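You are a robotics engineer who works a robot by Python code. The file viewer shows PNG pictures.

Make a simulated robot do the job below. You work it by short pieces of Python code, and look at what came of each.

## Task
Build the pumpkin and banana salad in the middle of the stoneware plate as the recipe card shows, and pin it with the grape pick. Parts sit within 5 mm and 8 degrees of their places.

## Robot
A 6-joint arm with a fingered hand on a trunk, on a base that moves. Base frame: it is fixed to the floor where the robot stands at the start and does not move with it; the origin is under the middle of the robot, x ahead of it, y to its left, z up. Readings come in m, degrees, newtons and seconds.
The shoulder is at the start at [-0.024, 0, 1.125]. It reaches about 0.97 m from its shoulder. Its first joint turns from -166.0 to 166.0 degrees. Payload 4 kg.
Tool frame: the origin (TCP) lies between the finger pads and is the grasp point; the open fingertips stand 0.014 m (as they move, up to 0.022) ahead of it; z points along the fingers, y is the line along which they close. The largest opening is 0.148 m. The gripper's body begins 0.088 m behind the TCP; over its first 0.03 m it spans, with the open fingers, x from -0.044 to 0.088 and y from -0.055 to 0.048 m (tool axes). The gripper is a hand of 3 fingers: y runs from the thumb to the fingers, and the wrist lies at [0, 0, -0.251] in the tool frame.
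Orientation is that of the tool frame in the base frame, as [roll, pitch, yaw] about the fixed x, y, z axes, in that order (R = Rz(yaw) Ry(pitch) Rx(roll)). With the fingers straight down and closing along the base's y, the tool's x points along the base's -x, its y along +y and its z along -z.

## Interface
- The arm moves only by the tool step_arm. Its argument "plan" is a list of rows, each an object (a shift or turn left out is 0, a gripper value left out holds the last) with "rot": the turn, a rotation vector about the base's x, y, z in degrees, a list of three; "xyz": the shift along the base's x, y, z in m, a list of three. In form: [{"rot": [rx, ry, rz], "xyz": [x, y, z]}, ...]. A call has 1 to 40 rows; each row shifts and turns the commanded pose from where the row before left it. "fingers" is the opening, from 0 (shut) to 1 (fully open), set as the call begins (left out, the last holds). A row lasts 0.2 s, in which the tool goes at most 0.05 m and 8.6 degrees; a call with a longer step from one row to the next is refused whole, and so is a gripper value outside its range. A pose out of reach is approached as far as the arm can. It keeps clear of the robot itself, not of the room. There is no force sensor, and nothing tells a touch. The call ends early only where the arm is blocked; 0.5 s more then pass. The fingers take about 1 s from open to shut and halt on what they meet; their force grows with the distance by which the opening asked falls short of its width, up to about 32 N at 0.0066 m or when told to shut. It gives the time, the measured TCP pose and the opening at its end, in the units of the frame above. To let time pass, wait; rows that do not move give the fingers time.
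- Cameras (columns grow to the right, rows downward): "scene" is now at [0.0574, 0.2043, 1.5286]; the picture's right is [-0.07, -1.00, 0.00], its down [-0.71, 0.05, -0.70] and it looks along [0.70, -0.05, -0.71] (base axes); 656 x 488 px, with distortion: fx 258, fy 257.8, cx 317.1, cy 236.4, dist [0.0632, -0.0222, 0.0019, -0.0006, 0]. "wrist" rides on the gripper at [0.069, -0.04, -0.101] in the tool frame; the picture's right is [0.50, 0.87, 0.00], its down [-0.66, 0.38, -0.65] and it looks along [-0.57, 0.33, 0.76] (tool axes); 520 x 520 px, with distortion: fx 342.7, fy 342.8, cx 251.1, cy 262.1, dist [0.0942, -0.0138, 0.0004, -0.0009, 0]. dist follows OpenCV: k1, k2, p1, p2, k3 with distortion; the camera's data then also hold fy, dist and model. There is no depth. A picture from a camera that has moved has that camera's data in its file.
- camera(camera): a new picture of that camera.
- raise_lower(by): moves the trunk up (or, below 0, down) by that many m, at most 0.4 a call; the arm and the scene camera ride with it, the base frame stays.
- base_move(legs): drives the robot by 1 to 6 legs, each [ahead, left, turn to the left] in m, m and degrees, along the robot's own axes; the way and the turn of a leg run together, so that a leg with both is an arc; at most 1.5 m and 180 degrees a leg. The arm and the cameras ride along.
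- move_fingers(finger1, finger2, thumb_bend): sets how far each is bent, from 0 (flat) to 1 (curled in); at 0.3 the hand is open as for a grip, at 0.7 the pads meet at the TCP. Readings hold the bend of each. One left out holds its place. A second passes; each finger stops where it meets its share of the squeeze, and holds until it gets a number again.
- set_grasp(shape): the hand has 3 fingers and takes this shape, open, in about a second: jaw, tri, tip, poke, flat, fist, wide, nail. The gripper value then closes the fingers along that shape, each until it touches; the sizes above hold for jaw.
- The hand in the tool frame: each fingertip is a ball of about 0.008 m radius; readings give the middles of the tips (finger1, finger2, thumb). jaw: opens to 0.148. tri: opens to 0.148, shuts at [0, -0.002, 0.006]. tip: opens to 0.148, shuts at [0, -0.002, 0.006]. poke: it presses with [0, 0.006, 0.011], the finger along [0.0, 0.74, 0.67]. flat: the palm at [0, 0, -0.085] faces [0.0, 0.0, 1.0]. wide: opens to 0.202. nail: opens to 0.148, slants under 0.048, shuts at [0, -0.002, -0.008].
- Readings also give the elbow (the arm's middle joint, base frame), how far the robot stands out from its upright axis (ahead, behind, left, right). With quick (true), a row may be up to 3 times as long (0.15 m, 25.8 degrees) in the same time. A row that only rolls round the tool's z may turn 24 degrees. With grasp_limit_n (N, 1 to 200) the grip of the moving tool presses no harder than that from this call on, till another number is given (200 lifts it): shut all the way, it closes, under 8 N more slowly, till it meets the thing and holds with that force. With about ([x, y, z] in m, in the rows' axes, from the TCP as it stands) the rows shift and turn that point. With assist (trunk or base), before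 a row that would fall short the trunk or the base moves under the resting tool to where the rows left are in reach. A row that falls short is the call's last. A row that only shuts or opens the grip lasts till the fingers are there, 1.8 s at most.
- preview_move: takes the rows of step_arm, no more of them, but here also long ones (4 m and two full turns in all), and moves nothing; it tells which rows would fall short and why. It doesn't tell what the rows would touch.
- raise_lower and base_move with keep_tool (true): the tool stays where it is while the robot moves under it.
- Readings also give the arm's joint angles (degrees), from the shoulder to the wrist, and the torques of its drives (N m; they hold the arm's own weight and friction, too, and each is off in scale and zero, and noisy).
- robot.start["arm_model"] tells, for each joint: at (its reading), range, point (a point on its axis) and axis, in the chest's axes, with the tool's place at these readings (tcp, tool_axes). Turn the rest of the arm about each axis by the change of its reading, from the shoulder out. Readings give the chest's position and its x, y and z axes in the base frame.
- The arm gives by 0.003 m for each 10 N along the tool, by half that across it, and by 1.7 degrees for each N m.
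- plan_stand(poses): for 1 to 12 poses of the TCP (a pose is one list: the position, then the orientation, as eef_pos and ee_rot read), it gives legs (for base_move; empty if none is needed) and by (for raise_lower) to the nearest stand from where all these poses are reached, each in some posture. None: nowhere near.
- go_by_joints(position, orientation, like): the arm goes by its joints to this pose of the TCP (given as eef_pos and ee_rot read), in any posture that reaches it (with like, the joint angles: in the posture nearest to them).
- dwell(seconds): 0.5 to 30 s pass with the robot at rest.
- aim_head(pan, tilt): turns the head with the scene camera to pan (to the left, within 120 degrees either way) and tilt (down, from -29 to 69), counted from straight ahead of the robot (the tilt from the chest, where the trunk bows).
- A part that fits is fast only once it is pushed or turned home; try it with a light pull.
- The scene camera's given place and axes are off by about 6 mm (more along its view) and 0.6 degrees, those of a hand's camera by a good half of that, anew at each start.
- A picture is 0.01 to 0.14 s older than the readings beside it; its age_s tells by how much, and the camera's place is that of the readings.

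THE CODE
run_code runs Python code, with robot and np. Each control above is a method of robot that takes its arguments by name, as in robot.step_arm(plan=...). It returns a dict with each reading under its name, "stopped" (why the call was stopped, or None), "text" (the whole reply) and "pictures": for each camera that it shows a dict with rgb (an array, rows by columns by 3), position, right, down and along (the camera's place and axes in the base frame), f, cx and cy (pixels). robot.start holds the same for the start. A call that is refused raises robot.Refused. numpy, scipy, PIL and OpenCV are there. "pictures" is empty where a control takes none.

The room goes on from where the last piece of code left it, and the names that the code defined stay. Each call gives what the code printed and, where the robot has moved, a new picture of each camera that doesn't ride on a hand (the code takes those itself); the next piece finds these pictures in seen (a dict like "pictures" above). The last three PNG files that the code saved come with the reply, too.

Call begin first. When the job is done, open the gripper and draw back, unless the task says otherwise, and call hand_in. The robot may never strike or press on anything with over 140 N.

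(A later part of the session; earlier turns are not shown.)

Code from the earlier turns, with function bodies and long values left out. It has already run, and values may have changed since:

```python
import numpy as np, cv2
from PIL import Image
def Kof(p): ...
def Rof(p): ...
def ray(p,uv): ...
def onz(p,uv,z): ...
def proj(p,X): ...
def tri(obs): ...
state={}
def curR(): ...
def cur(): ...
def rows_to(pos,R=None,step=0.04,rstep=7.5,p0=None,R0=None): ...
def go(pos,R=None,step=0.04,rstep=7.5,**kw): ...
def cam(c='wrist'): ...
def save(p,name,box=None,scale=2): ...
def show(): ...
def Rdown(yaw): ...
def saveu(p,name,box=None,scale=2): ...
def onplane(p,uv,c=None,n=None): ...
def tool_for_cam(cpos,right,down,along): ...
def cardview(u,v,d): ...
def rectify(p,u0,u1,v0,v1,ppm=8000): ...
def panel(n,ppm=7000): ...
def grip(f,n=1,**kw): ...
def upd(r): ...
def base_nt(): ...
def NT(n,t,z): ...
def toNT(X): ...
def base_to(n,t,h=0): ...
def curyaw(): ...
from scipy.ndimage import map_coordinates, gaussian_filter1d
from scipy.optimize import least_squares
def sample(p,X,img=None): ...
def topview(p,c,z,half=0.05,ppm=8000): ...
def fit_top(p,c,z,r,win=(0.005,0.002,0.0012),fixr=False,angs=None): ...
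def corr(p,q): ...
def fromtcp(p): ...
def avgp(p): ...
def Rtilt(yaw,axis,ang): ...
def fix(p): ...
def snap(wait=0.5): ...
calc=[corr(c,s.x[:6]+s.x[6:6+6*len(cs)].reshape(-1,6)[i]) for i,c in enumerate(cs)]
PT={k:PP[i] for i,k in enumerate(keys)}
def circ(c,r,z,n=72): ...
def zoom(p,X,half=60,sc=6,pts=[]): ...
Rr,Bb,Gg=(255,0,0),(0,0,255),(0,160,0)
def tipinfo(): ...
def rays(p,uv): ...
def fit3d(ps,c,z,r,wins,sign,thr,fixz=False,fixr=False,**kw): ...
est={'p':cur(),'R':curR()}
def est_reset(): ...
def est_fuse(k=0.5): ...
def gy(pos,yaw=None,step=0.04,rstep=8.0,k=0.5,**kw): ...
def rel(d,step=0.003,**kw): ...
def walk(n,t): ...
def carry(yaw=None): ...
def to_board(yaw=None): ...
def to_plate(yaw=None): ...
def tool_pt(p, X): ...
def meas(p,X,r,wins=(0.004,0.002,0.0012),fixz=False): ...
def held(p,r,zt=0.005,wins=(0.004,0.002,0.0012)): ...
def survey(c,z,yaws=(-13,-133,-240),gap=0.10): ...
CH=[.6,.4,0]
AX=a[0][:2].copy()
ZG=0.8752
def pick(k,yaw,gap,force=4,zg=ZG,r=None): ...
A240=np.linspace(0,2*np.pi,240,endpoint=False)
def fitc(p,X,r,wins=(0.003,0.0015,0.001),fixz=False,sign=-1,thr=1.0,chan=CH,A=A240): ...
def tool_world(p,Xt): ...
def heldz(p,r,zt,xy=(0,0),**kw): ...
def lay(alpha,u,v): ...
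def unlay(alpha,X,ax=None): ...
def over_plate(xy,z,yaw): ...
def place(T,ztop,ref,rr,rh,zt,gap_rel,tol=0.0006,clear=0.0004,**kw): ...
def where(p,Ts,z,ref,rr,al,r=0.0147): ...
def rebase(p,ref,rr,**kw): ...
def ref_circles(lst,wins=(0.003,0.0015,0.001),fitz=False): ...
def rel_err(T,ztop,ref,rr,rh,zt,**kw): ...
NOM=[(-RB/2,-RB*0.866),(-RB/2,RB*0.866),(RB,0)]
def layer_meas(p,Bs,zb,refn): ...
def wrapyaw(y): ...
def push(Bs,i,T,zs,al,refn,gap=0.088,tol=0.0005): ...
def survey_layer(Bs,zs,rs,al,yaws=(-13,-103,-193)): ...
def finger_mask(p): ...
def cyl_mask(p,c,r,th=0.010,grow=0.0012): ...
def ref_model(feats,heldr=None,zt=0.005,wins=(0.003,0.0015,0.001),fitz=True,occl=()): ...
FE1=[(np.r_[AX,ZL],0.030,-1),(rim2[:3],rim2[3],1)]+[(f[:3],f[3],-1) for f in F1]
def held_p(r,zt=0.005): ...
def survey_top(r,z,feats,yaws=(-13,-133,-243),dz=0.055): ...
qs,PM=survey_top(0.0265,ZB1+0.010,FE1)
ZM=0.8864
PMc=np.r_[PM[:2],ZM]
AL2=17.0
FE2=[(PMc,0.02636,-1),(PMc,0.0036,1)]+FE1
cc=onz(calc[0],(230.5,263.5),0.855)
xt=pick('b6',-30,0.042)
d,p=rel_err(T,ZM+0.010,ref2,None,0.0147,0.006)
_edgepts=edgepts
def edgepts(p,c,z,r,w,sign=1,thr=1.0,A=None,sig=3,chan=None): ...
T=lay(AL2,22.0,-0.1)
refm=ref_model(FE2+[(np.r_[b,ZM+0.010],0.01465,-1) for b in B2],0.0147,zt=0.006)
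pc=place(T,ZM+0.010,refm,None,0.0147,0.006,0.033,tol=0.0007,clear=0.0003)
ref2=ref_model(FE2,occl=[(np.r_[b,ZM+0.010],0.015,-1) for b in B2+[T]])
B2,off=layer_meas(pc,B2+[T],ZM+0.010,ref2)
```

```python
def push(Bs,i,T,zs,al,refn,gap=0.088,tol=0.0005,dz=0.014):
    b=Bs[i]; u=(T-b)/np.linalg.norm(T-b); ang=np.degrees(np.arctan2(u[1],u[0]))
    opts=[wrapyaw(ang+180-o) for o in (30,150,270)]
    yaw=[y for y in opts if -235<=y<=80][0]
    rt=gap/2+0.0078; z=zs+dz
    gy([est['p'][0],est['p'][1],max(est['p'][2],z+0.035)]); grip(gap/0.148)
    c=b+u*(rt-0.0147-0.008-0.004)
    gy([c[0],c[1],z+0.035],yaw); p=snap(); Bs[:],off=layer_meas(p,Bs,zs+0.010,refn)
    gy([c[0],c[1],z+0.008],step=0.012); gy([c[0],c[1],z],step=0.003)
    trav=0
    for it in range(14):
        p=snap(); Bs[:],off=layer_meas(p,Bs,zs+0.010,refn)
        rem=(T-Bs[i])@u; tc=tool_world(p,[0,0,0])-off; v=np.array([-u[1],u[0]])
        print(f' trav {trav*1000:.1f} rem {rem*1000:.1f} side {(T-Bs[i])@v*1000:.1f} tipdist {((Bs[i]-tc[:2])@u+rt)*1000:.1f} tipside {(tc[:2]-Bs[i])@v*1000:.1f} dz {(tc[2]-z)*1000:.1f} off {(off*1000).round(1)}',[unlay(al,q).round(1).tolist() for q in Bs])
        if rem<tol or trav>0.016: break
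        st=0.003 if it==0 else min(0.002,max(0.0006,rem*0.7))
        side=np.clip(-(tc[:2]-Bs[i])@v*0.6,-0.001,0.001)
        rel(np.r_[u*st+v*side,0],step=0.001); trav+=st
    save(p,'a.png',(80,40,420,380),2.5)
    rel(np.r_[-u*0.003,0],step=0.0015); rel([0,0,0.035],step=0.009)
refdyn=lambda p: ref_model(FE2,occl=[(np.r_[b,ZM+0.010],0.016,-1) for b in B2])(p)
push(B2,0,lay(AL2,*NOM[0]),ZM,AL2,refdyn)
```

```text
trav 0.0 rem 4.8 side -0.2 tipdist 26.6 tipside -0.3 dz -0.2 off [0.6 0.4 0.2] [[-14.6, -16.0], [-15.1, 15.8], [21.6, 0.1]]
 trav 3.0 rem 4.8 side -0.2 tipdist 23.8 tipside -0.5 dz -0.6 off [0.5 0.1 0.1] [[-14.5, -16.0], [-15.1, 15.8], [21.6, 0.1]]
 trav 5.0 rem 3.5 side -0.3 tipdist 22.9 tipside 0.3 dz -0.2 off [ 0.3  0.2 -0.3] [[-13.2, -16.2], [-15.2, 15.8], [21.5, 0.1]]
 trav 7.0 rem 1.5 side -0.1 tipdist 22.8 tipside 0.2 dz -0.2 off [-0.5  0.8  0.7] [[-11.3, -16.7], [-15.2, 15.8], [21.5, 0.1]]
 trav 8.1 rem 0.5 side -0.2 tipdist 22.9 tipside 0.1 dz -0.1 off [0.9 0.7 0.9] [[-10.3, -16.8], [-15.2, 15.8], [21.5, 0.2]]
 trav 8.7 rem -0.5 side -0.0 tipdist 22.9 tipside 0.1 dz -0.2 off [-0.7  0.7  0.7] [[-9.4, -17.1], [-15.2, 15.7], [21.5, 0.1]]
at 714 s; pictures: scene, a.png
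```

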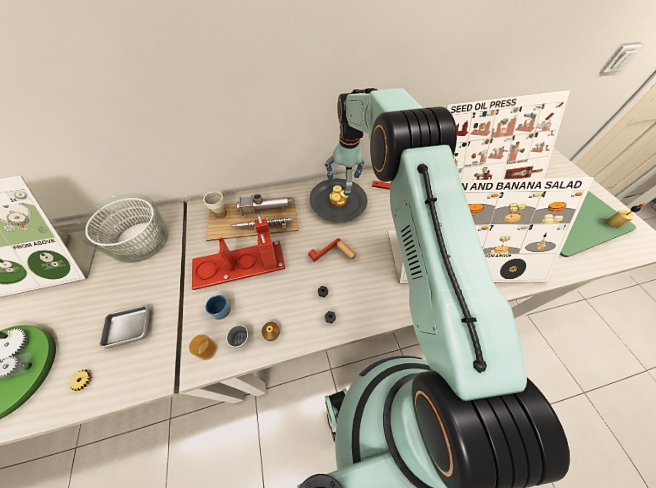

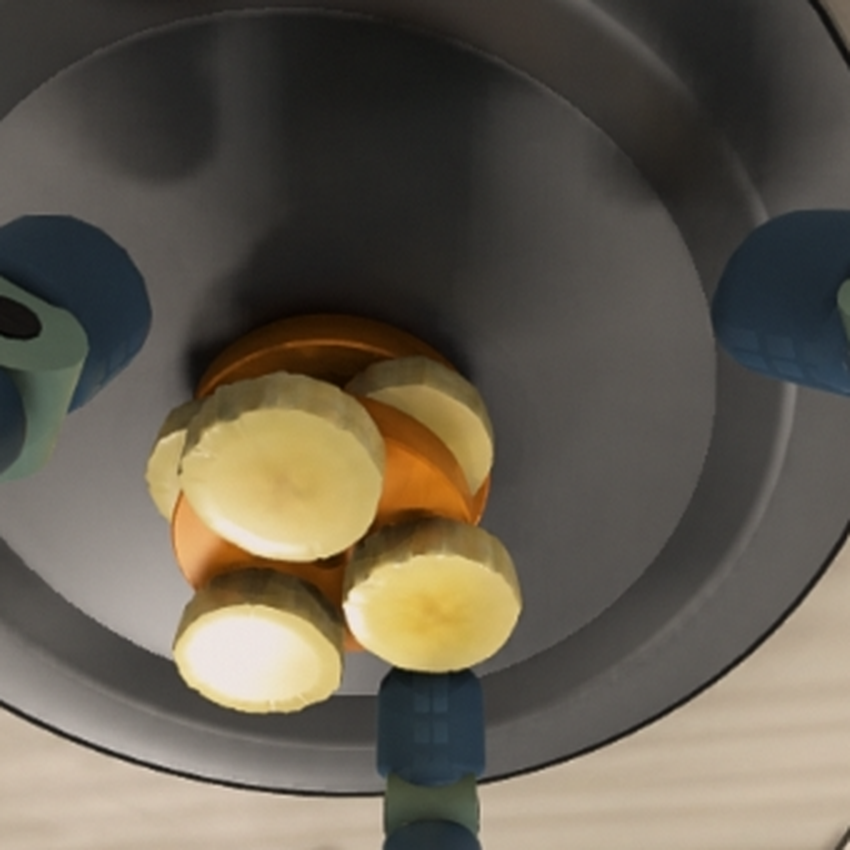

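```python
push(B2,1,lay(AL2,*NOM[1]),ZM,AL2,refdyn,tol=0.0007)
push(B2,2,lay(AL2,*NOM[2]),ZM,AL2,refdyn,tol=0.0007)
ps=survey(AX,ZM+0.07,(-13,-133,-243)); qs=[]
for p in ps:
    off,e,n=ref_model(FE1,occl=[(PMc,0.0265,-1)]+[(np.r_[b,ZM+0.010],0.015,-1) for b in B2])(p); q=dict(p); q['position']=p['position']-off; qs.append(q)
    o2,e2,n2=ref_model(FE2[:2],occl=[(np.r_[b,ZM+0.010],0.015,-1) for b in B2],fitz=False)(q); print((off*1000).round(1),n,'medium shift',(o2*1000).round(2),n2)
F2=[fit3d(qs,b,ZM+0.010,0.0147,(0.003,0.0015),-1,1.0,chan=CH,A=A240)[0] for b in B2]
for f in F2: print(unlay(AL2,f).round(1),round((f[2]-ZM)*1000,1),round(f[3]*1000,2))
Image.fromarray(np.hstack([topview(q,AX,ZM+0.010,0.05,5000) for q in qs])).save('b.png')
```

```text
trav 0.0 rem 5.3 side 0.1 tipdist 26.1 tipside -1.3 dz -0.2 off [-0.4  0.5  0.3] [[-9.2, -17.2], [-15.0, 15.7], [21.6, 0.1]]
 trav 3.0 rem 5.4 side -0.0 tipdist 23.0 tipside -0.1 dz -0.1 off [0.4 0.2 0.7] [[-9.3, -17.2], [-15.1, 15.8], [21.6, 0.2]]
 trav 5.0 rem 4.4 side -0.1 tipdist 22.7 tipside 0.1 dz -0.1 off [0.6 0.4 0. ] [[-9.3, -17.2], [-14.2, 16.1], [21.6, 0.2]]
 trav 7.0 rem 1.7 side 0.1 tipdist 22.8 tipside -0.1 dz -0.3 off [-0.1  0.4  0.1] [[-9.3, -17.3], [-11.5, 16.6], [21.5, 0.2]]
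 trav 8.2 rem 0.3 side -0.1 tipdist 22.8 tipside 0.1 dz -0.2 off [ 0.8  0.9 -0.4] [[-9.4, -17.3], [-10.1, 17.1], [21.5, 0.1]]
 trav 0.0 rem 2.0 side 0.0 tipdist 26.3 tipside -0.4 dz 0.2 off [-0.1  0.   0.4] [[-9.2, -17.0], [-10.1, 17.0], [21.7, 0.2]]
 trav 3.0 rem 2.1 side 0.1 tipdist 24.1 tipside -0.1 dz 0.3 off [-0.4 -0.2 -0.1] [[-9.1, -16.9], [-10.0, 17.0], [21.8, 0.2]]
 trav 4.5 rem 1.7 side 0.1 tipdist 22.9 tipside -0.1 dz 0.2 off [-0.7  0.7 -0.1] [[-9.2, -16.9], [-9.9, 17.0], [21.4, 0.2]]
 trav 5.6 rem 0.1 side 0.2 tipdist 22.9 tipside -0.4 dz 0.0 off [-1.   0.6 -0.3] [[-9.2, -16.9], [-10.0, 17.0], [19.8, 0.3]]
[ 0.2  0.5 -0.2] [30, 129, 92, 25, 29] medium shift [0.2  0.09 0.  ] [59, 28]
[ 0.9 -0.4  0.5] [30, 129, 29, 89, 34] medium shift [-0.17 -0.25  0.  ] [62, 38]
[ 0.1 -0.3  1. ] [31, 129, 32, 31, 95] medium shift [-0.23  0.21  0.  ] [66, 24]
[ -9.4 -17.3] 10.3 14.48
[-10.1  17.1] 10.2 14.62
[19.7  0.2] 10.0 14.66
at 749 s; pictures: scene, a.png, b.png
```

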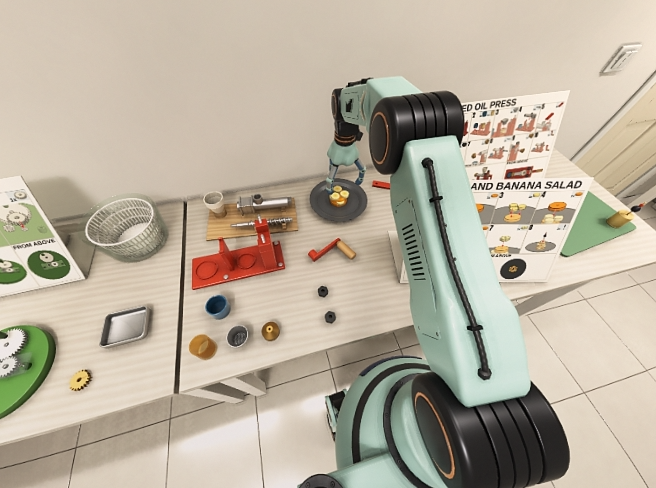

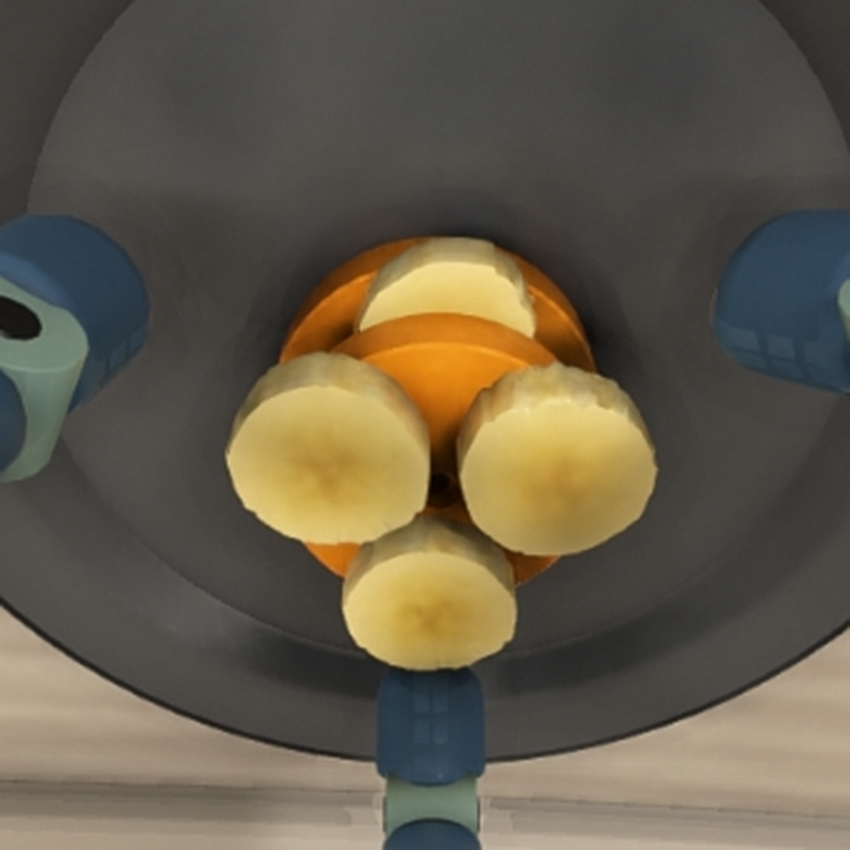

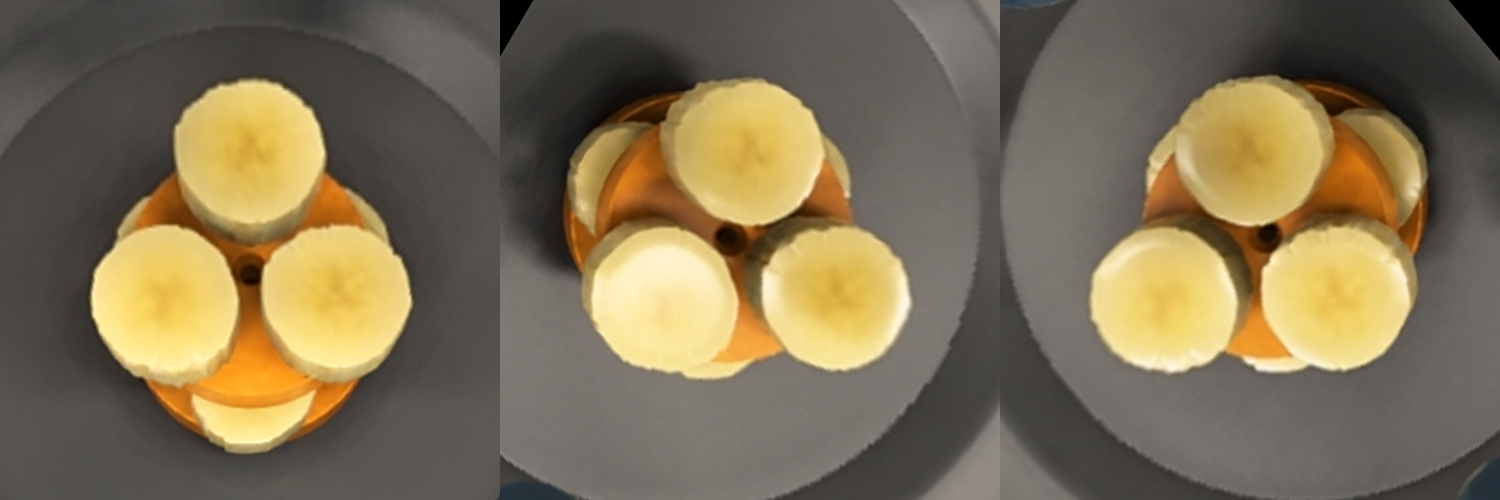

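```python
ZB2=np.mean([f[2] for f in F2]); FE3=[(f[:3],f[3],-1) for f in F2]+[FE2[0]]+FE1
to_board(0)
xt=pick('ps',0,0.059)
assert abs(xt[2]-0.005)<0.0025 and 0.036<state['finger_gap']<0.047
Image.open('a.png').save('c.png')
to_plate(-73)
over_plate(AX,0.945,-73)
refm=ref_model(FE3,0.023)
pc=place(AX,ZB2+0.0108,refm,None,held_p(0.023),0.005,0.051,tol=0.0004,clear=0.0002)
qs,PS=survey_top(0.023,ZB2+0.0108,FE3,yaws=(-73,-193,47))
```

```text
base [ 0.14  -0.353 -0.27 ]
seen [ 0.4 -0.4  0. ] 0.023 0.9777777777777777
tool [-0.6 -0.1  9.1]
down [-0.2 -0.2  5.3] [ 0.7501 -0.2087  0.8751]
shut [-0.3  0.5  4.6] gap 0.0409 r [28.5 28.6 28.3] z [6.  6.  6.3] bend [0.59, 0.59, 0.59]
lifted [-0.2  0.5  4.6] 0.09 gap 0.0412 r [28.5 28.6 28.3] z [6.  6.  6.3] bend [0.59, 0.59, 0.59]
base [ 0.141  0.357 -0.17 ]
base [ 0.198  0.347 -0.37 ]
 to go [ -0.7   1.4 -32.1] held [-0.8  0.8  4.8] 0.1 ref [-0.2  0.6  0.3] 0.13 [174, 11, 62, 19, 110, 85, 81]
 to go [ -1.3   1.  -10.9] held [-0.9  0.9  4.9] 0.1 ref [-1.7  1.4  0.9] 0.28 [136, 39, 41, 105, 69, 65]
 to go [ 0.5  0.  -3.5] held [-1.9  1.1  5.7] 0.09 ref [-0.5  0.4 -0.3] 0.12 [38, 107, 39, 23, 40, 103, 52, 51]
 to go [-2.8  1.8 -1.5] held [-1.9  1.1  5.6] 0.08 ref [-3.   1.8  1.6] 0.27 [32, 116, 30, 28, 41, 88, 57, 58]
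 to go [ 2.7 -1.9 -3.5] held [-1.8  1.   5.6] 0.1 ref [-1.   0.3  0.3] 0.1 [58, 89, 59, 14, 40, 107, 46, 42]
 to go [ 0.1 -1.4 -3.4] held [-1.4  1.   5.5] 0.08 ref [-0.2  0.7 -0.3] 0.12 [39, 104, 36, 21, 39, 101, 51, 49]
 to go [-2.6  0.8  1.3] held [-1.8  1.1  5.7] 0.08 ref [-3.3  1.9  2.6] 0.27 [50, 102, 49, 22, 40, 85, 53, 53]
 to go [-2.2  0.7  3.5] held [-1.6  0.9  8.2] 0.11 ref [-3.1  1.9  2.5] 0.28 [80, 103, 59, 35, 41, 90, 48, 53]
gap 0.0505 r [32.3 32.6 32.9] z [5.9 5.6 6.6] bend [0.57, 0.56, 0.56]
 view off [-1.   0.7  0.2] 0.13 [94, 124, 94, 63, 18, 126, 85, 82] top [-0.81  1.72 -1.03]
 view off [-0.8  0.4 -0. ] 0.13 [96, 99, 121, 62, 26, 128, 80, 88] top [-1.91  2.03 -1.35]
 view off [-0.3  0.5  0.2] 0.12 [119, 102, 98, 61, 18, 129, 89, 83] top [-1.24  2.65 -0.96]
rim (array([0.7272853 , 0.53360425, 0.90743891, 0.0228246 ]), np.float64(0.09929746203495883), 700) [-1.25215743  2.14594692] 
hole (array([0.72650602, 0.53341039, 0.90769939, 0.00290049]), np.float64(0.26913719983683393), 720) [-2.03143177  1.95208959]
at 821 s; pictures: scene, c.png, a.png, b.png
```

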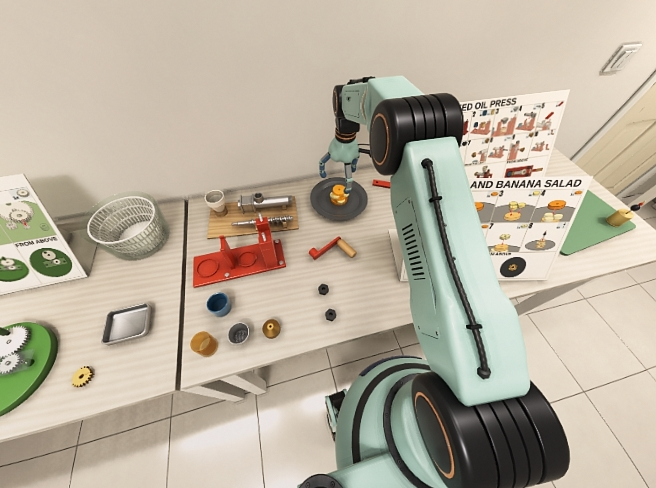

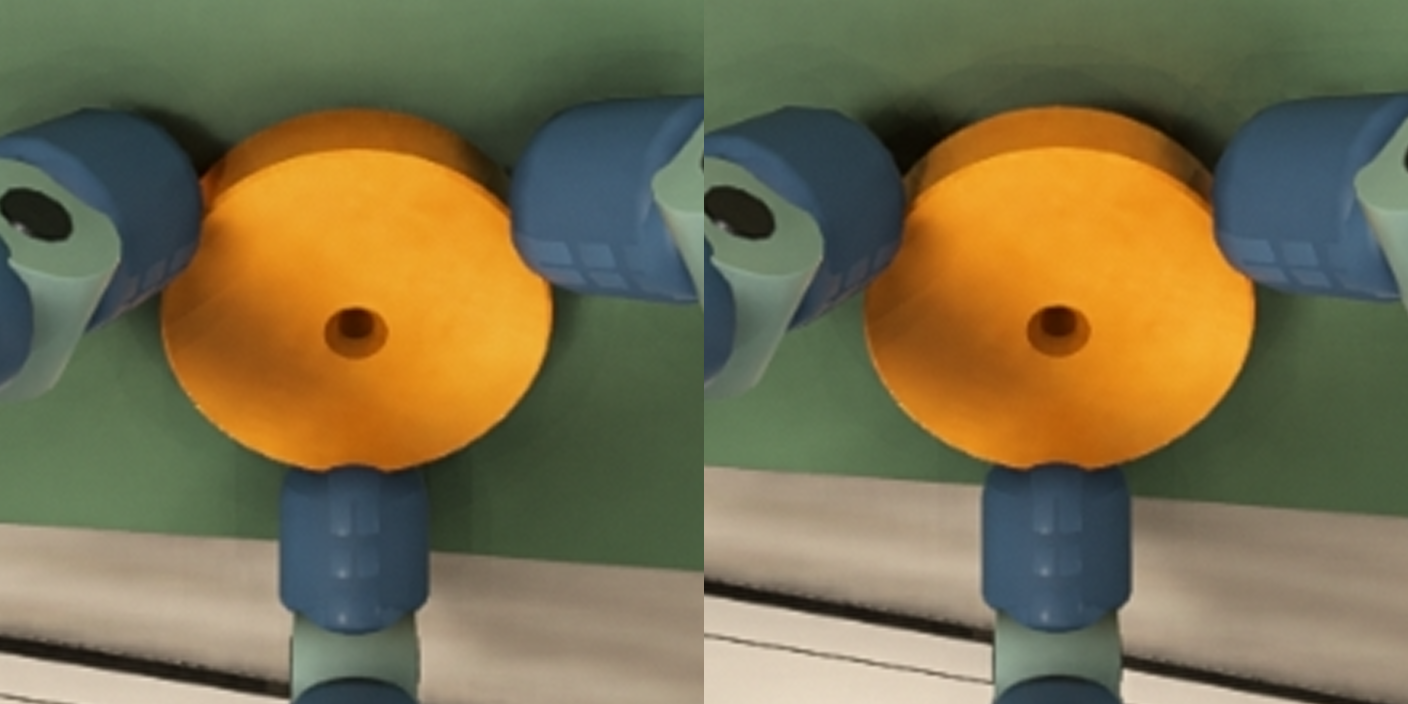

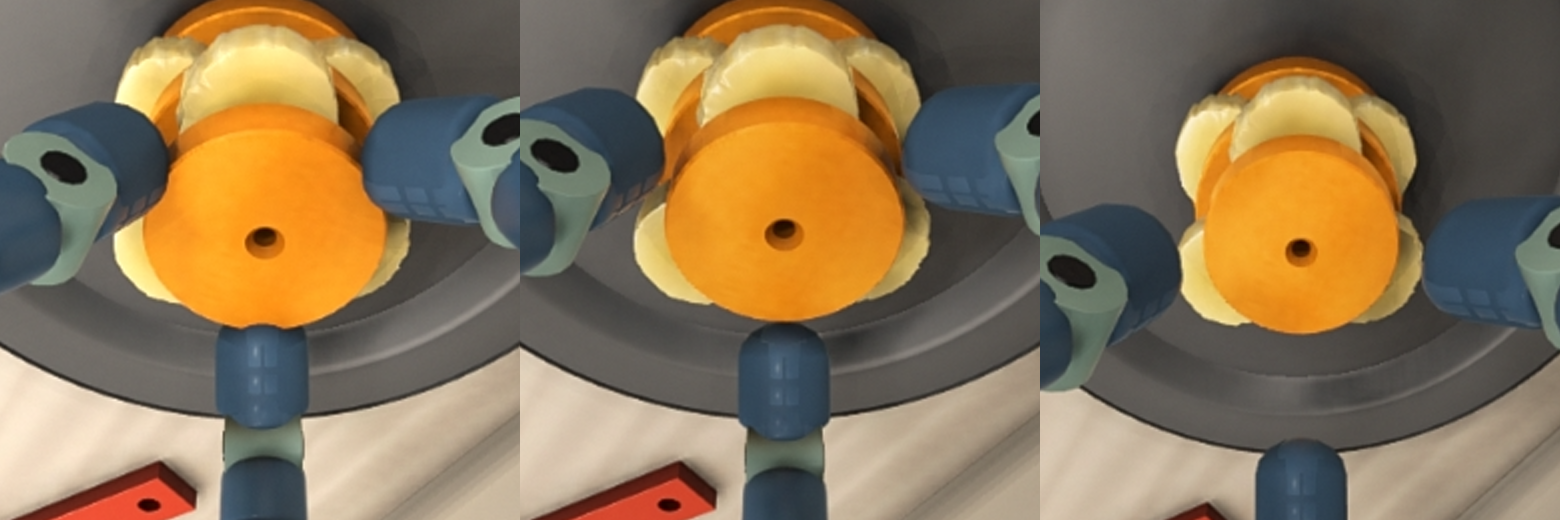

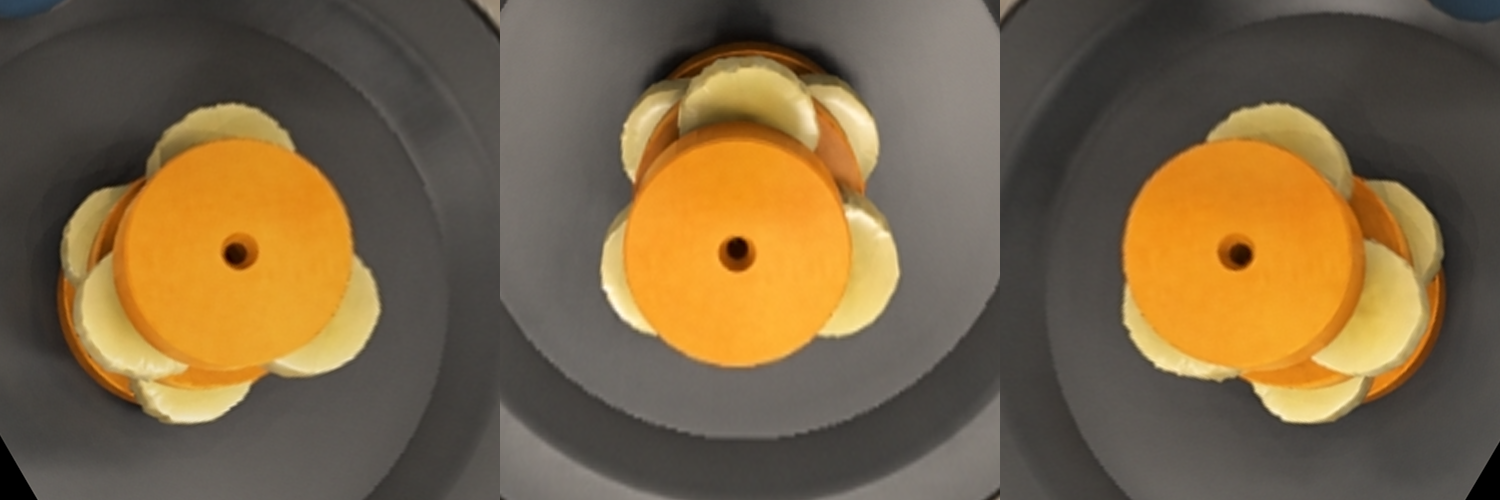

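```python
def edge2(p,c,r,w,sg):
    if sg<0 and 0.021<r<0.033:
        dc=p['position'][:2]-c[:2]; dist=np.linalg.norm(dc); near=(np.cos(A240)*dc[0]+np.sin(A240)*dc[1])>r
        return np.vstack([_edgepts(p,c,c[2],r,w,sg,1.0,A240[near],3,CH) if near.sum() else np.zeros((0,2)),_edgepts(p,c,c[2],r,w,sg,1.0,A240[~near],3,[1,0.1,-1])])
    return _edgepts(p,c,c[2],r,w,sg,1.0,A240[::2] if r<0.02 else A240,3,CH)
def ref_model(feats,heldr=None,zt=0.005,wins=(0.0014,0.001,0.0008),fitz=True,occl=(),multi=True):
    def fn(p,draw=None):
        base=finger_mask(p)
        if heldr: base=base|cyl_mask(p,tool_world(p,[0,0,zt]),heldr,grow=0.003,th=0.011)
        masks=[]
        for c,r,sg in feats:
            m=base.copy()
            for c2,r2,s2 in list(feats)+list(occl):
                if c2[2]>c[2]+0.004 and s2<0 and r2<0.05: m|=cyl_mask(p,np.array(c2),r2,grow=0.0018)
            masks.append(m)
        hd=np.r_[p['along'][:2],0]; hd/=np.linalg.norm(hd); best=None
        for st in ([0,0.0012,-0.0012] if multi else [0]):
            off=hd*st
            for w in wins:
                D=[]; allp=[]
                for (c,r,sg),m in zip(feats,masks):
                    c=np.array(c); uv=edge2(p,c+off,r,w,sg)
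                    if len(uv): uv=uv[m[np.clip(uv[:,1].round().astype(int),0,519),np.clip(uv[:,0].round().astype(int),0,519)]==0]
                    if len(uv)>5: D.append((c,r,rays(p,uv))); allp.append(uv)
                o=p['position']
                def f(q):
                    out=[]
                    for c,r,d in D:
                        Pq=o+d*((c[2]+q[2]-o[2])/d[:,2])[:,None]; out.append((np.hypot(Pq[:,0]-c[0]-q[0],Pq[:,1]-c[1]-q[1])-r)*1000*(0.6 if abs(r-0.0146)<0.0005 else 1))
                    return np.concatenate(out+[[q[2]*1000*0.5]])
                s_=least_squares(lambda q:f(q if fitz else np.r_[q[:2],0]),off,loss='cauchy',f_scale=0.25,x_scale=0.001); off=s_.x.copy()
                if not fitz: off[2]=0
            sc=np.exp(-(s_.fun/0.3)**2).sum()
            if best is None or sc>best[0]: best=(sc,off,s_,allp)
        sc,off,s_,allp=best
        if draw:
            im=cv2.resize(p['rgb'],None,fx=2,fy=2,interpolation=cv2.INTER_CUBIC)
            for q in np.vstack(allp): cv2.circle(im,(int(q[0]*2+1),int(q[1]*2+1)),1,(255,0,0),-1)
            Image.fromarray(im[:800]).save(draw)
        return off,np.median(np.abs(s_.fun)),[len(a) for a in allp]
    return fn
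def topfit(qs,c,z,r):
    # rim fit with the near/far channel split, several views
    x=np.array([c[0],c[1],z,r])
    for w in (0.002,0.001,0.0008):
        D=[]
        for q in qs:
            uv=edge2(q,x[:3],x[3],w,-1); m=finger_mask(q); uv=uv[m[uv[:,1].round().astype(int),uv[:,0].round().astype(int)]==0]; D.append((q['position'],rays(q,uv)))
        def f(v):
            return np.concatenate([(np.hypot(*((o+d*((v[2]-o[2])/d[:,2])[:,None])[:,:2]-v[:2]).T)-v[3])*1000 for o,d in D])
        s_=least_squares(f,x,loss='cauchy',f_scale=0.3,x_scale=0.001); x=s_.x
    return x,np.median(np.abs(s_.fun))
def shifted(p,off): q=dict(p); q['position']=p['position']-off; return q
qs2=[]
for q in qs:
    off,e,n=ref_model(FE3,occl=[(PS[:3],0.023,-1)])(q); print((off*1000).round(2),round(e,2),n); qs2.append(shifted(q,off))
PS,e=topfit(qs2,PS,PS[2],0.023); print(PS,(PS[:2]-AX)*1000,e)
# lower layers unchanged?
for c,r,sg in FE3:
    if r>0.05: continue
    oc=[(PS[:3],0.023,-1)]+[f for f in FE3 if f[1]<0.05]
    res=[]
    for q in qs2:
        try:
            o,e,n=ref_model([(c,r,sg)],occl=oc,fitz=False,multi=False)(q)
            if n[0]>25: res.append(((o[:2]*1000).round(1).tolist(),n[0]))
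        except Exception as ex: pass
    print(np.round(c,3),round(r,4),res)
```

```text
[ 0.11 -0.1  -0.1 ] 0.11 [50, 52, 45, 30, 126, 40, 39]
[-0.14 -0.06 -0.1 ] 0.11 [52, 32, 60, 16, 10, 128, 37, 42]
[ 0.04  0.05 -0.04] 0.12 [62, 39, 51, 37, 10, 129, 42, 39]
[0.72725079 0.53361909 0.90741572 0.02280268] [-1.28666514  2.16078948] 0.10412808881179667
[0.725 0.512 0.897] 0.0145 [([0.0, -0.2], 50), ([0.1, 0.1], 53), ([0.0, -0.1], 64)]
[0.714 0.545 0.897] 0.0146 [([0.4, -0.0], 50), ([0.7, 0.4], 32), ([0.2, -0.1], 37)]
[0.747 0.537 0.896] 0.0147 [([-0.2, 0.0], 43), ([-0.3, -0.1], 59), ([-0.2, -0.8], 50)]
[0.729 0.532 0.886] 0.0264 [([-0.4, 0.6], 32), ([-0.1, -0.7], 40)]
[0.729 0.531 0.865] 0.03 []
[0.71  0.526 0.876] 0.0146 [([-0.3, 0.4], 40), ([-0.5, 0.4], 43)]
[0.732 0.55  0.876] 0.0147 [([-0.5, 0.7], 40), ([0.3, -0.1], 37)]
[0.742 0.518 0.876] 0.0146 [([0.0, 0.2], 42), ([0.1, 0.1], 39)]
at 821 s; pictures: none, as the robot has not moved
```

```python
ZS=0.9074; AXT=(AX+PM[:2])/2
def top_meas(p,c,r,feats):
    off,e,n=ref_model(feats,occl=[(np.array(c),r,-1)])(p); q=shifted(p,off)
    o,e2,n2=ref_model([(np.array(c),r,-1)],fitz=False,wins=(0.003,0.0012,0.0008),multi=False)(q)
    return np.array(c)+o,off,(round(e,2),round(e2,2))
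def nudge(c,r,T,feats,dz=0.0056,gap=0.09,tol=0.0003,rm=None):
    c=np.array(c[:3]); u=(T-c[:2])/np.linalg.norm(T-c[:2]); ang=np.degrees(np.arctan2(u[1],u[0])); v=np.array([-u[1],u[0]]); need=T-c[:2]
    yaw=[y for y in [wrapyaw(ang+180-o) for o in (30,150,270)] if -235<=y<=80][0]
    rt=gap/2+0.0078; z=c[2]+dz
    gy([est['p'][0],est['p'][1],max(est['p'][2],z+0.035)]); grip(gap/0.148)
    s0=c[:2]+u*(rt-r-0.008-0.004)
    gy([s0[0],s0[1],z+0.035],yaw); gy([s0[0],s0[1],z+0.008],step=0.012); gy([s0[0],s0[1],z+0.001],step=0.003)
    trav=0; first=[]; cc=c.copy()
    for it in range(16):
        p=snap(); cc,off,e=top_meas(p,cc,r,feats); tc=tool_world(p,[0,0,0])-off
        td=(cc[:2]-tc[:2])@u+rt-r
        if it<2: first.append(cc[:2].copy())
        mv=cc[:2]-np.mean(first,0); rem=(need-mv)@u
        print(f' trav {trav*1000:.1f} rem {rem*1000:.2f} side {(need-mv)@v*1000:.2f} tipgap {td*1000:.1f} tipside {(tc[:2]-cc[:2])@v*1000:.1f} dz {(tc[2]-z)*1000:.1f} off {(off*1000).round(1)} abs {((cc[:2]-T)*1000).round(2)}',e)
        if rem<tol or trav>0.012: break
        st=0.0015 if it==0 else (max(0.0005,min(0.0012,(rem+max(0,td-0.0085))*0.6)))
        rel(np.r_[u*st+v*np.clip(-(tc[:2]-cc[:2])@v*0.6,-0.001,0.001),np.clip((z-tc[2])*0.7,-0.001,0.001) if it<2 else 0],step=0.001); trav+=st
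    save(p,'a.png',(80,40,420,380),2.5)
    rel(np.r_[-u*0.003,0],step=0.0015); rel([0,0,0.035],step=0.009)
    return cc
cc=nudge(np.r_[PS[:2],ZS],0.0228,AXT,FE3)
def survey2(c,r,feats,yaws,dz=0.05):
    ps=survey(AX,c[2]+dz,yaws); qs=[]
    for p in ps:
        off,e,n=ref_model(feats,occl=[(np.array(c),r,-1)])(p); print((off*1000).round(2),round(e,2),n); qs.append(shifted(p,off))
    return qs
qs=survey2(cc,0.023,FE3,(-193,-73,47))
PS,e=topfit(qs,cc,ZS,0.023); print(PS,(PS[:2]-AX)*1000,e)
Image.fromarray(np.hstack([topview(q,AX,ZS,0.05,5000) for q in qs])).save('b.png')
```

```text
trav 0.0 rem 2.44 side 0.00 tipgap 12.3 tipside -0.2 dz 1.2 off [-0.8  0.1  0.4] abs [-1.22  2.05] (np.float64(0.1), np.float64(0.1))
 trav 1.5 rem 2.39 side 0.03 tipgap 11.4 tipside -0.7 dz 0.1 off [ 0.1  0.4 -0. ] abs [-1.21  1.94] (np.float64(0.1), np.float64(0.1))
 trav 2.7 rem 2.45 side -0.01 tipgap 9.6 tipside 0.3 dz -0.0 off [0.  1.  0.2] abs [-1.22  2.  ] (np.float64(0.1), np.float64(0.1))
 trav 3.9 rem 2.45 side -0.08 tipgap 8.7 tipside -0.3 dz 0.2 off [-0.4  0.5 -0.3] abs [-1.16  2.05] (np.float64(0.1), np.float64(0.1))
 trav 5.1 rem 1.98 side -0.09 tipgap 7.8 tipside 0.1 dz 0.1 off [-0.4 -0.  -0.3] abs [-0.9   1.66] (np.float64(0.1), np.float64(0.1))
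 trav 6.3 rem 1.28 side 0.12 tipgap 7.7 tipside -0.2 dz 0.0 off [-0.2  0.3 -0.3] abs [-0.71  0.95] (np.float64(0.1), np.float64(0.1))
 trav 7.1 rem -0.15 side -0.08 tipgap 7.8 tipside -0.1 dz 0.0 off [-0.9 -0.3  0.5] abs [ 0.22 -0.16] (np.float64(0.1), np.float64(0.1))
[-0.38  0.86  0.48] 0.11 [41, 49, 57, 21, 9, 130, 39, 38]
[0.2  0.57 0.16] 0.11 [42, 60, 43, 33, 8, 127, 39, 41]
[ 0.13 -0.08 -0.07] 0.12 [58, 48, 46, 37, 12, 131, 41, 40]
[0.72865998 0.53155712 0.90733857 0.02282407] [0.12252939 0.09881591] 0.09980592797591628
at 849 s; pictures: scene, a.png, b.png
```

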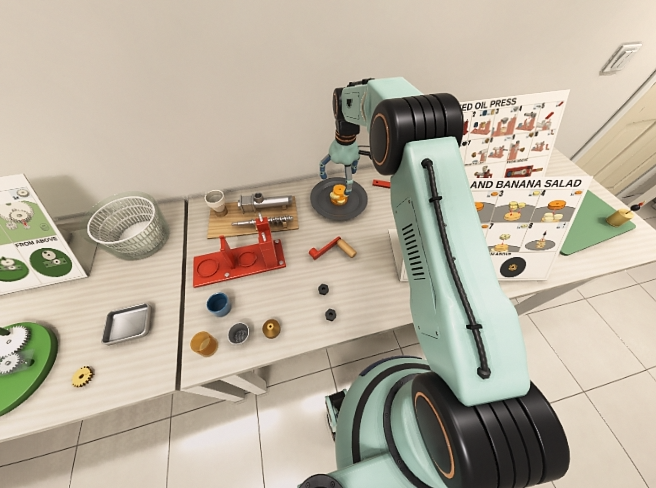

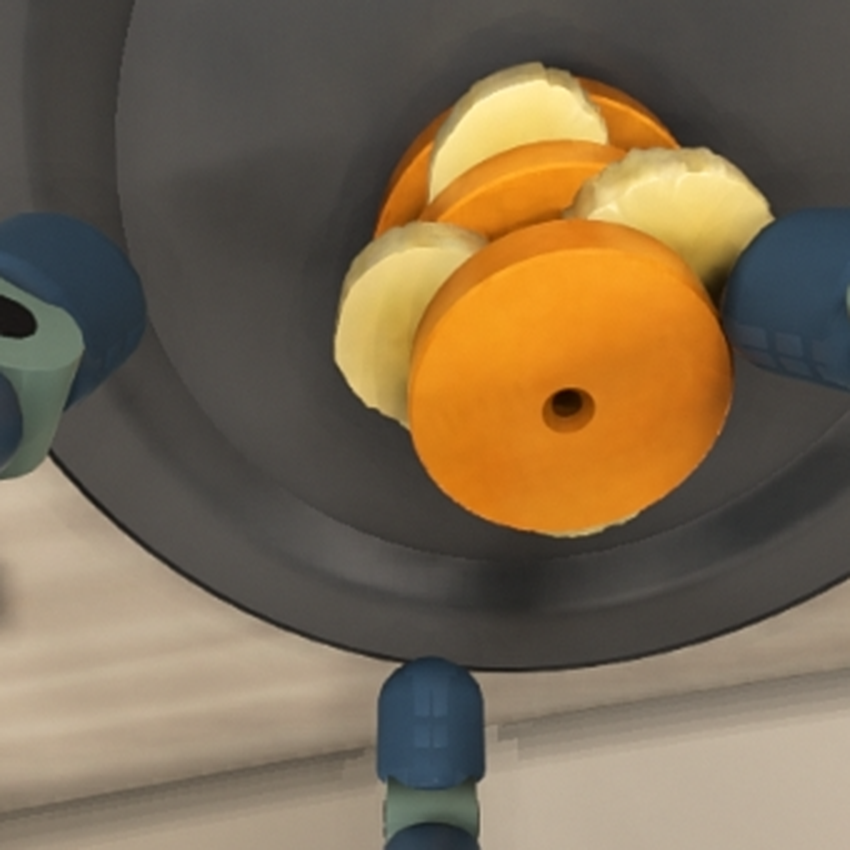

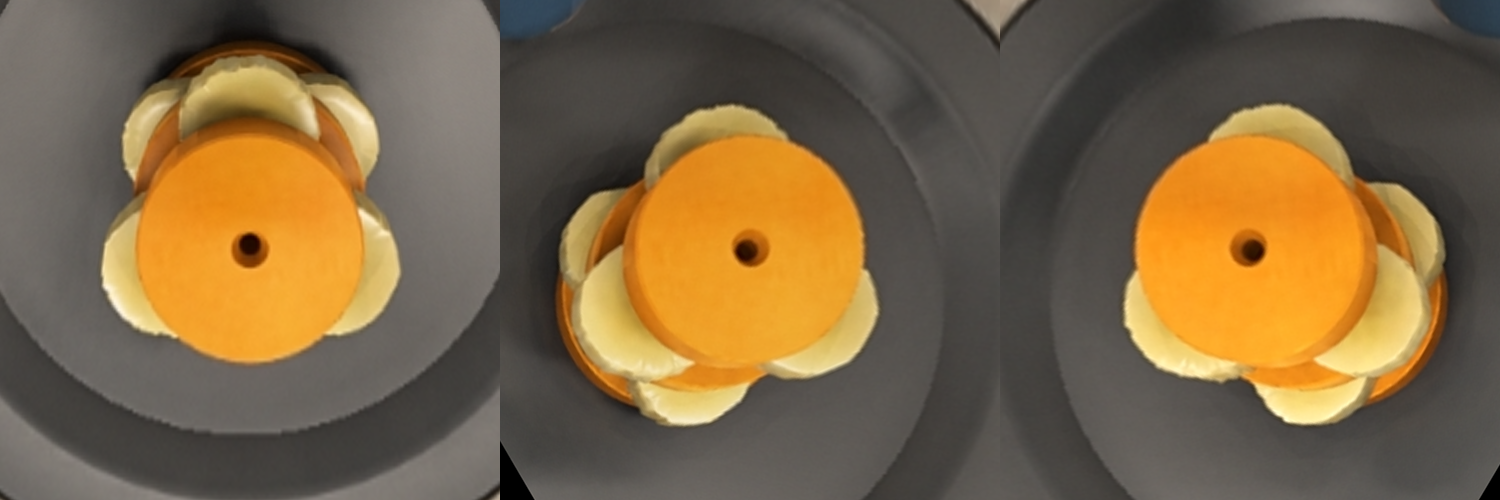

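```python
PSc=np.r_[PS[:2],ZS]
def flower_r(th,phi,d,rp):
    a=(th-phi+np.pi/6)%(np.pi/3)-np.pi/6
    return d*np.cos(a)+np.sqrt(np.maximum(rp**2-(d*np.sin(a))**2,1e-9))
def flower_edges(p,x,w,chan,mask=True):
    A=A240; r0=flower_r(A,x[3],x[4],x[5]); dr=np.arange(-w-0.001,w+0.001,0.0001); rs=r0[:,None]+dr
    X=np.stack([x[0]+np.cos(A)[:,None]*rs,x[1]+np.sin(A)[:,None]*rs,np.full(rs.shape,x[2])],-1)
    v,ok=sample(p,X,p['rgb'].astype(np.float32)@np.array(chan,np.float32)); g=-gaussian_filter1d(v,3,axis=1,order=1)[:,10:-10]
    i=g.argmax(1); good=ok.all(1)&(g.max(1)>1.0); uv=proj(p,X[np.arange(len(A)),i+10][good])
    if mask:
        im=p['rgb'].astype(int); m=cv2.dilate((im[...,2]-im[...,0]>10).astype(np.uint8),np.ones((7,7),np.uint8)); uv=uv[m[uv[:,1].round().astype(int),uv[:,0].round().astype(int)]==0]
    return uv
def fit_flower(ps,x0,free=(0,1,2,3,4,5),wins=(0.003,0.0015,0.001),chan=(.4,.4,.3),scan=False):
    x=np.array(x0,float); free=list(free)
    for k,w in enumerate(wins):
        D=[(p['position'],rays(p,flower_edges(p,x,w,chan))) for p in ps]
        def f(v,phi=None):
            y=x.copy(); y[free]=v; out=[]
            if phi is not None: y[3]=phi
            for o,d in D:
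                P_=(o+d*((y[2]-o[2])/d[:,2])[:,None])[:,:2]-y[:2]; out.append((np.hypot(*P_.T)-flower_r(np.arctan2(P_[:,1],P_[:,0]),y[3],y[4],y[5]))*1000)
            return np.concatenate(out)
        starts=[x[3]+np.radians(a) for a in (-20,0,20)] if (scan and k==0) else [x[3]]
        best=None
        for ph in starts:
            y=x.copy(); y[3]=ph
            s_=least_squares(f,y[free],loss='cauchy',f_scale=0.3,x_scale=np.array([.001,.001,.001,.05,.001,.001])[free])
            if best is None or s_.cost<best.cost: best=s_
        x[free]=best.x
    return x,np.median(np.abs(best.fun)),len(best.fun)
fs=[calc[i] for i in (0,4,6,9,11,12,13)]
FL,e,n=fit_flower(fs,[0.651,-0.1245,0.8685,0,0.009,0.0068],scan=True,wins=(0.004,0.002,0.0012,0.001)); print(FL,np.degrees(FL[3])%60,e,n)
def fl_pts(x): r=flower_r(A240,x[3],x[4],x[5]); return np.stack([x[0]+r*np.cos(A240),x[1]+r*np.sin(A240),np.full(240,x[2])],1)
Image.fromarray(np.hstack([zoom(calc[i],FL[:3],40,6,[(fl_pts(FL)[::2],Rr)]) for i in (4,9,0)])).save('a.png')
```

```text
[ 0.65235291 -0.12500008  0.86867407 -0.29133317  0.00970694  0.00705961] 43.3078387300079 0.10097278322171097 1680
at 849 s; pictures: a.png
```

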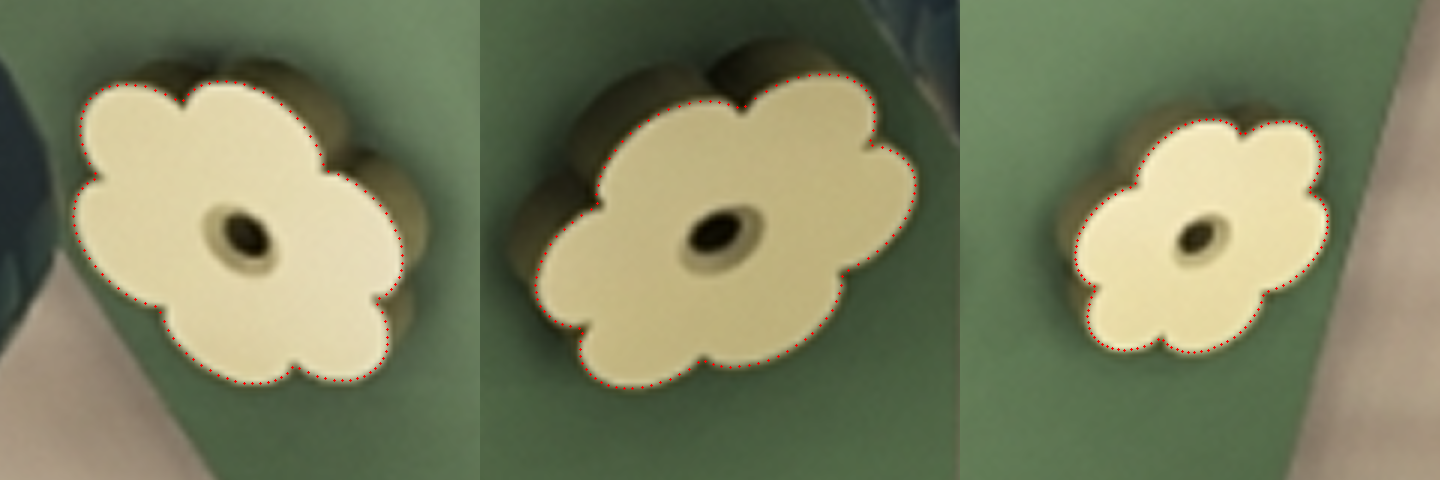

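```python
def held_f(p,zt=0.0066,phi=None,free=(0,1,3)):
    X=tool_world(p,[0,0,zt]); ph=np.radians(state['yaw']) if phi is None else phi
    x,e,n=fit_flower([p],[X[0],X[1],X[2],ph,FL[4],FL[5]],free=free,wins=(0.003,0.0015,0.001)); state['fphi']=np.degrees(x[3])
    return x[:3],tool_pt(p,x[:3]),e
to_board(43.3)
X=FL[:3]; yaw=43.3
gy([X[0],-0.2,1.10],yaw); gy([X[0],-0.17,1.02]); grip(0.044/0.148); gy([X[0],-0.15,0.95],step=0.025); gy([X[0],X[1],0.915],step=0.015); p=snap()
x,e,n=fit_flower([p],FL,free=(0,1,3)); print((x-FL)[:2]*1000,np.degrees(x[3])%60,e,n); save(p,'b.png')
```

```text
base [ 0.142 -0.355  0.03 ]
[-0.70914535  0.7565488 ] 43.32895153547156 0.09899226698260791 240
at 867 s; pictures: scene, b.png
```

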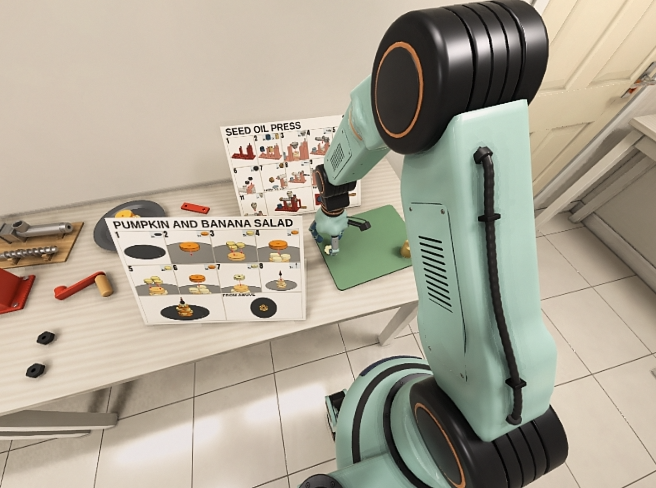

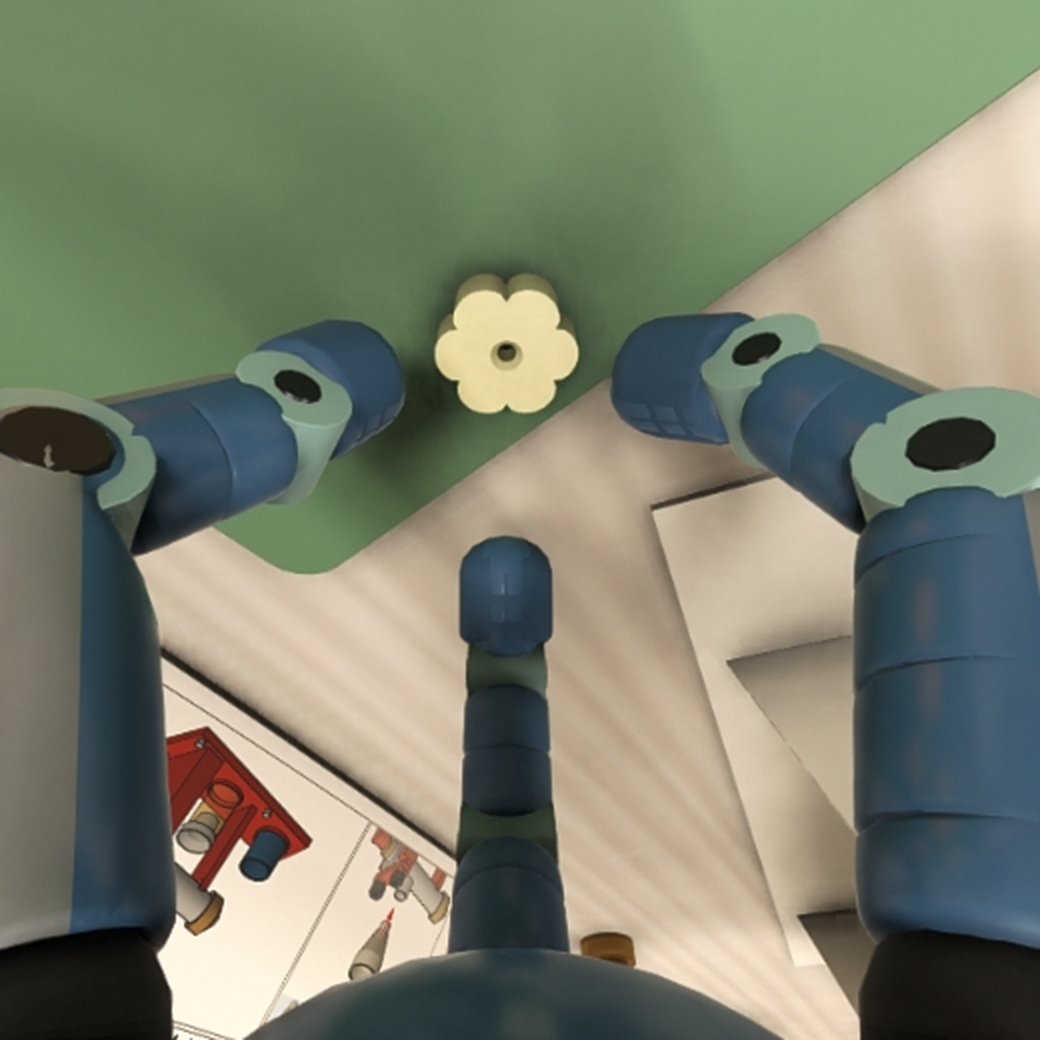

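```python
grip(0.040/0.148); upd(robot.dwell(seconds=0.7))
gy([X[0],X[1],0.890],step=0.012); gy([X[0],X[1],ZG+0.004],step=0.004)
p=snap(); x,e,n=fit_flower([p],FL,free=(0,1,3)); xt=tool_pt(p,x[:3]); print(xt*1000)
d=Rdown(yaw).apply([xt[0],xt[1],0]); rel([d[0]*0.7,d[1]*0.7,ZG-est['p'][2]],step=0.0015)
p=snap(); x,xt,e=held_f(p,free=(0,1,2,3)); print('down',xt*1000,state['fphi'],est['p'])
grip(0.0,grasp_limit_n=4); pa=snap(1.0); x,xt,e=held_f(pa,free=(0,1,2,3)); print('shut',xt*1000,state['fphi'],tipinfo())
rel([0,0,0.012],step=0.003); p=snap(0.7); x,xt,e=held_f(p,free=(0,1,2,3)); print('lifted',xt*1000,state['fphi'],e,tipinfo())
Image.fromarray(np.hstack([zoom(q,q['tcp'],110,3.2) for q in (pa,p)])).save('a.png')
```

```text
[-0.35530662  0.02337026 10.0869815 ]
down [-0.55572031  0.08116314  7.27300497] 43.231462273912534 [ 0.65203256 -0.12480141  0.87562   ]
shut [-0.9582457   0.64893755  6.83293524] 42.15721956805024 gap 0.0286 r [21.8 22.  22.3] z [5.9 6.  6.6] bend [0.63, 0.62, 0.62]
lifted [-1.00909653  0.59153772  7.19782757] 41.86650431646696 0.012902443865505514 gap 0.0283 r [21.8 22.  22.3] z [5.9 6.  6.6] bend [0.63, 0.62, 0.62]
at 876 s; pictures: scene, a.png
```

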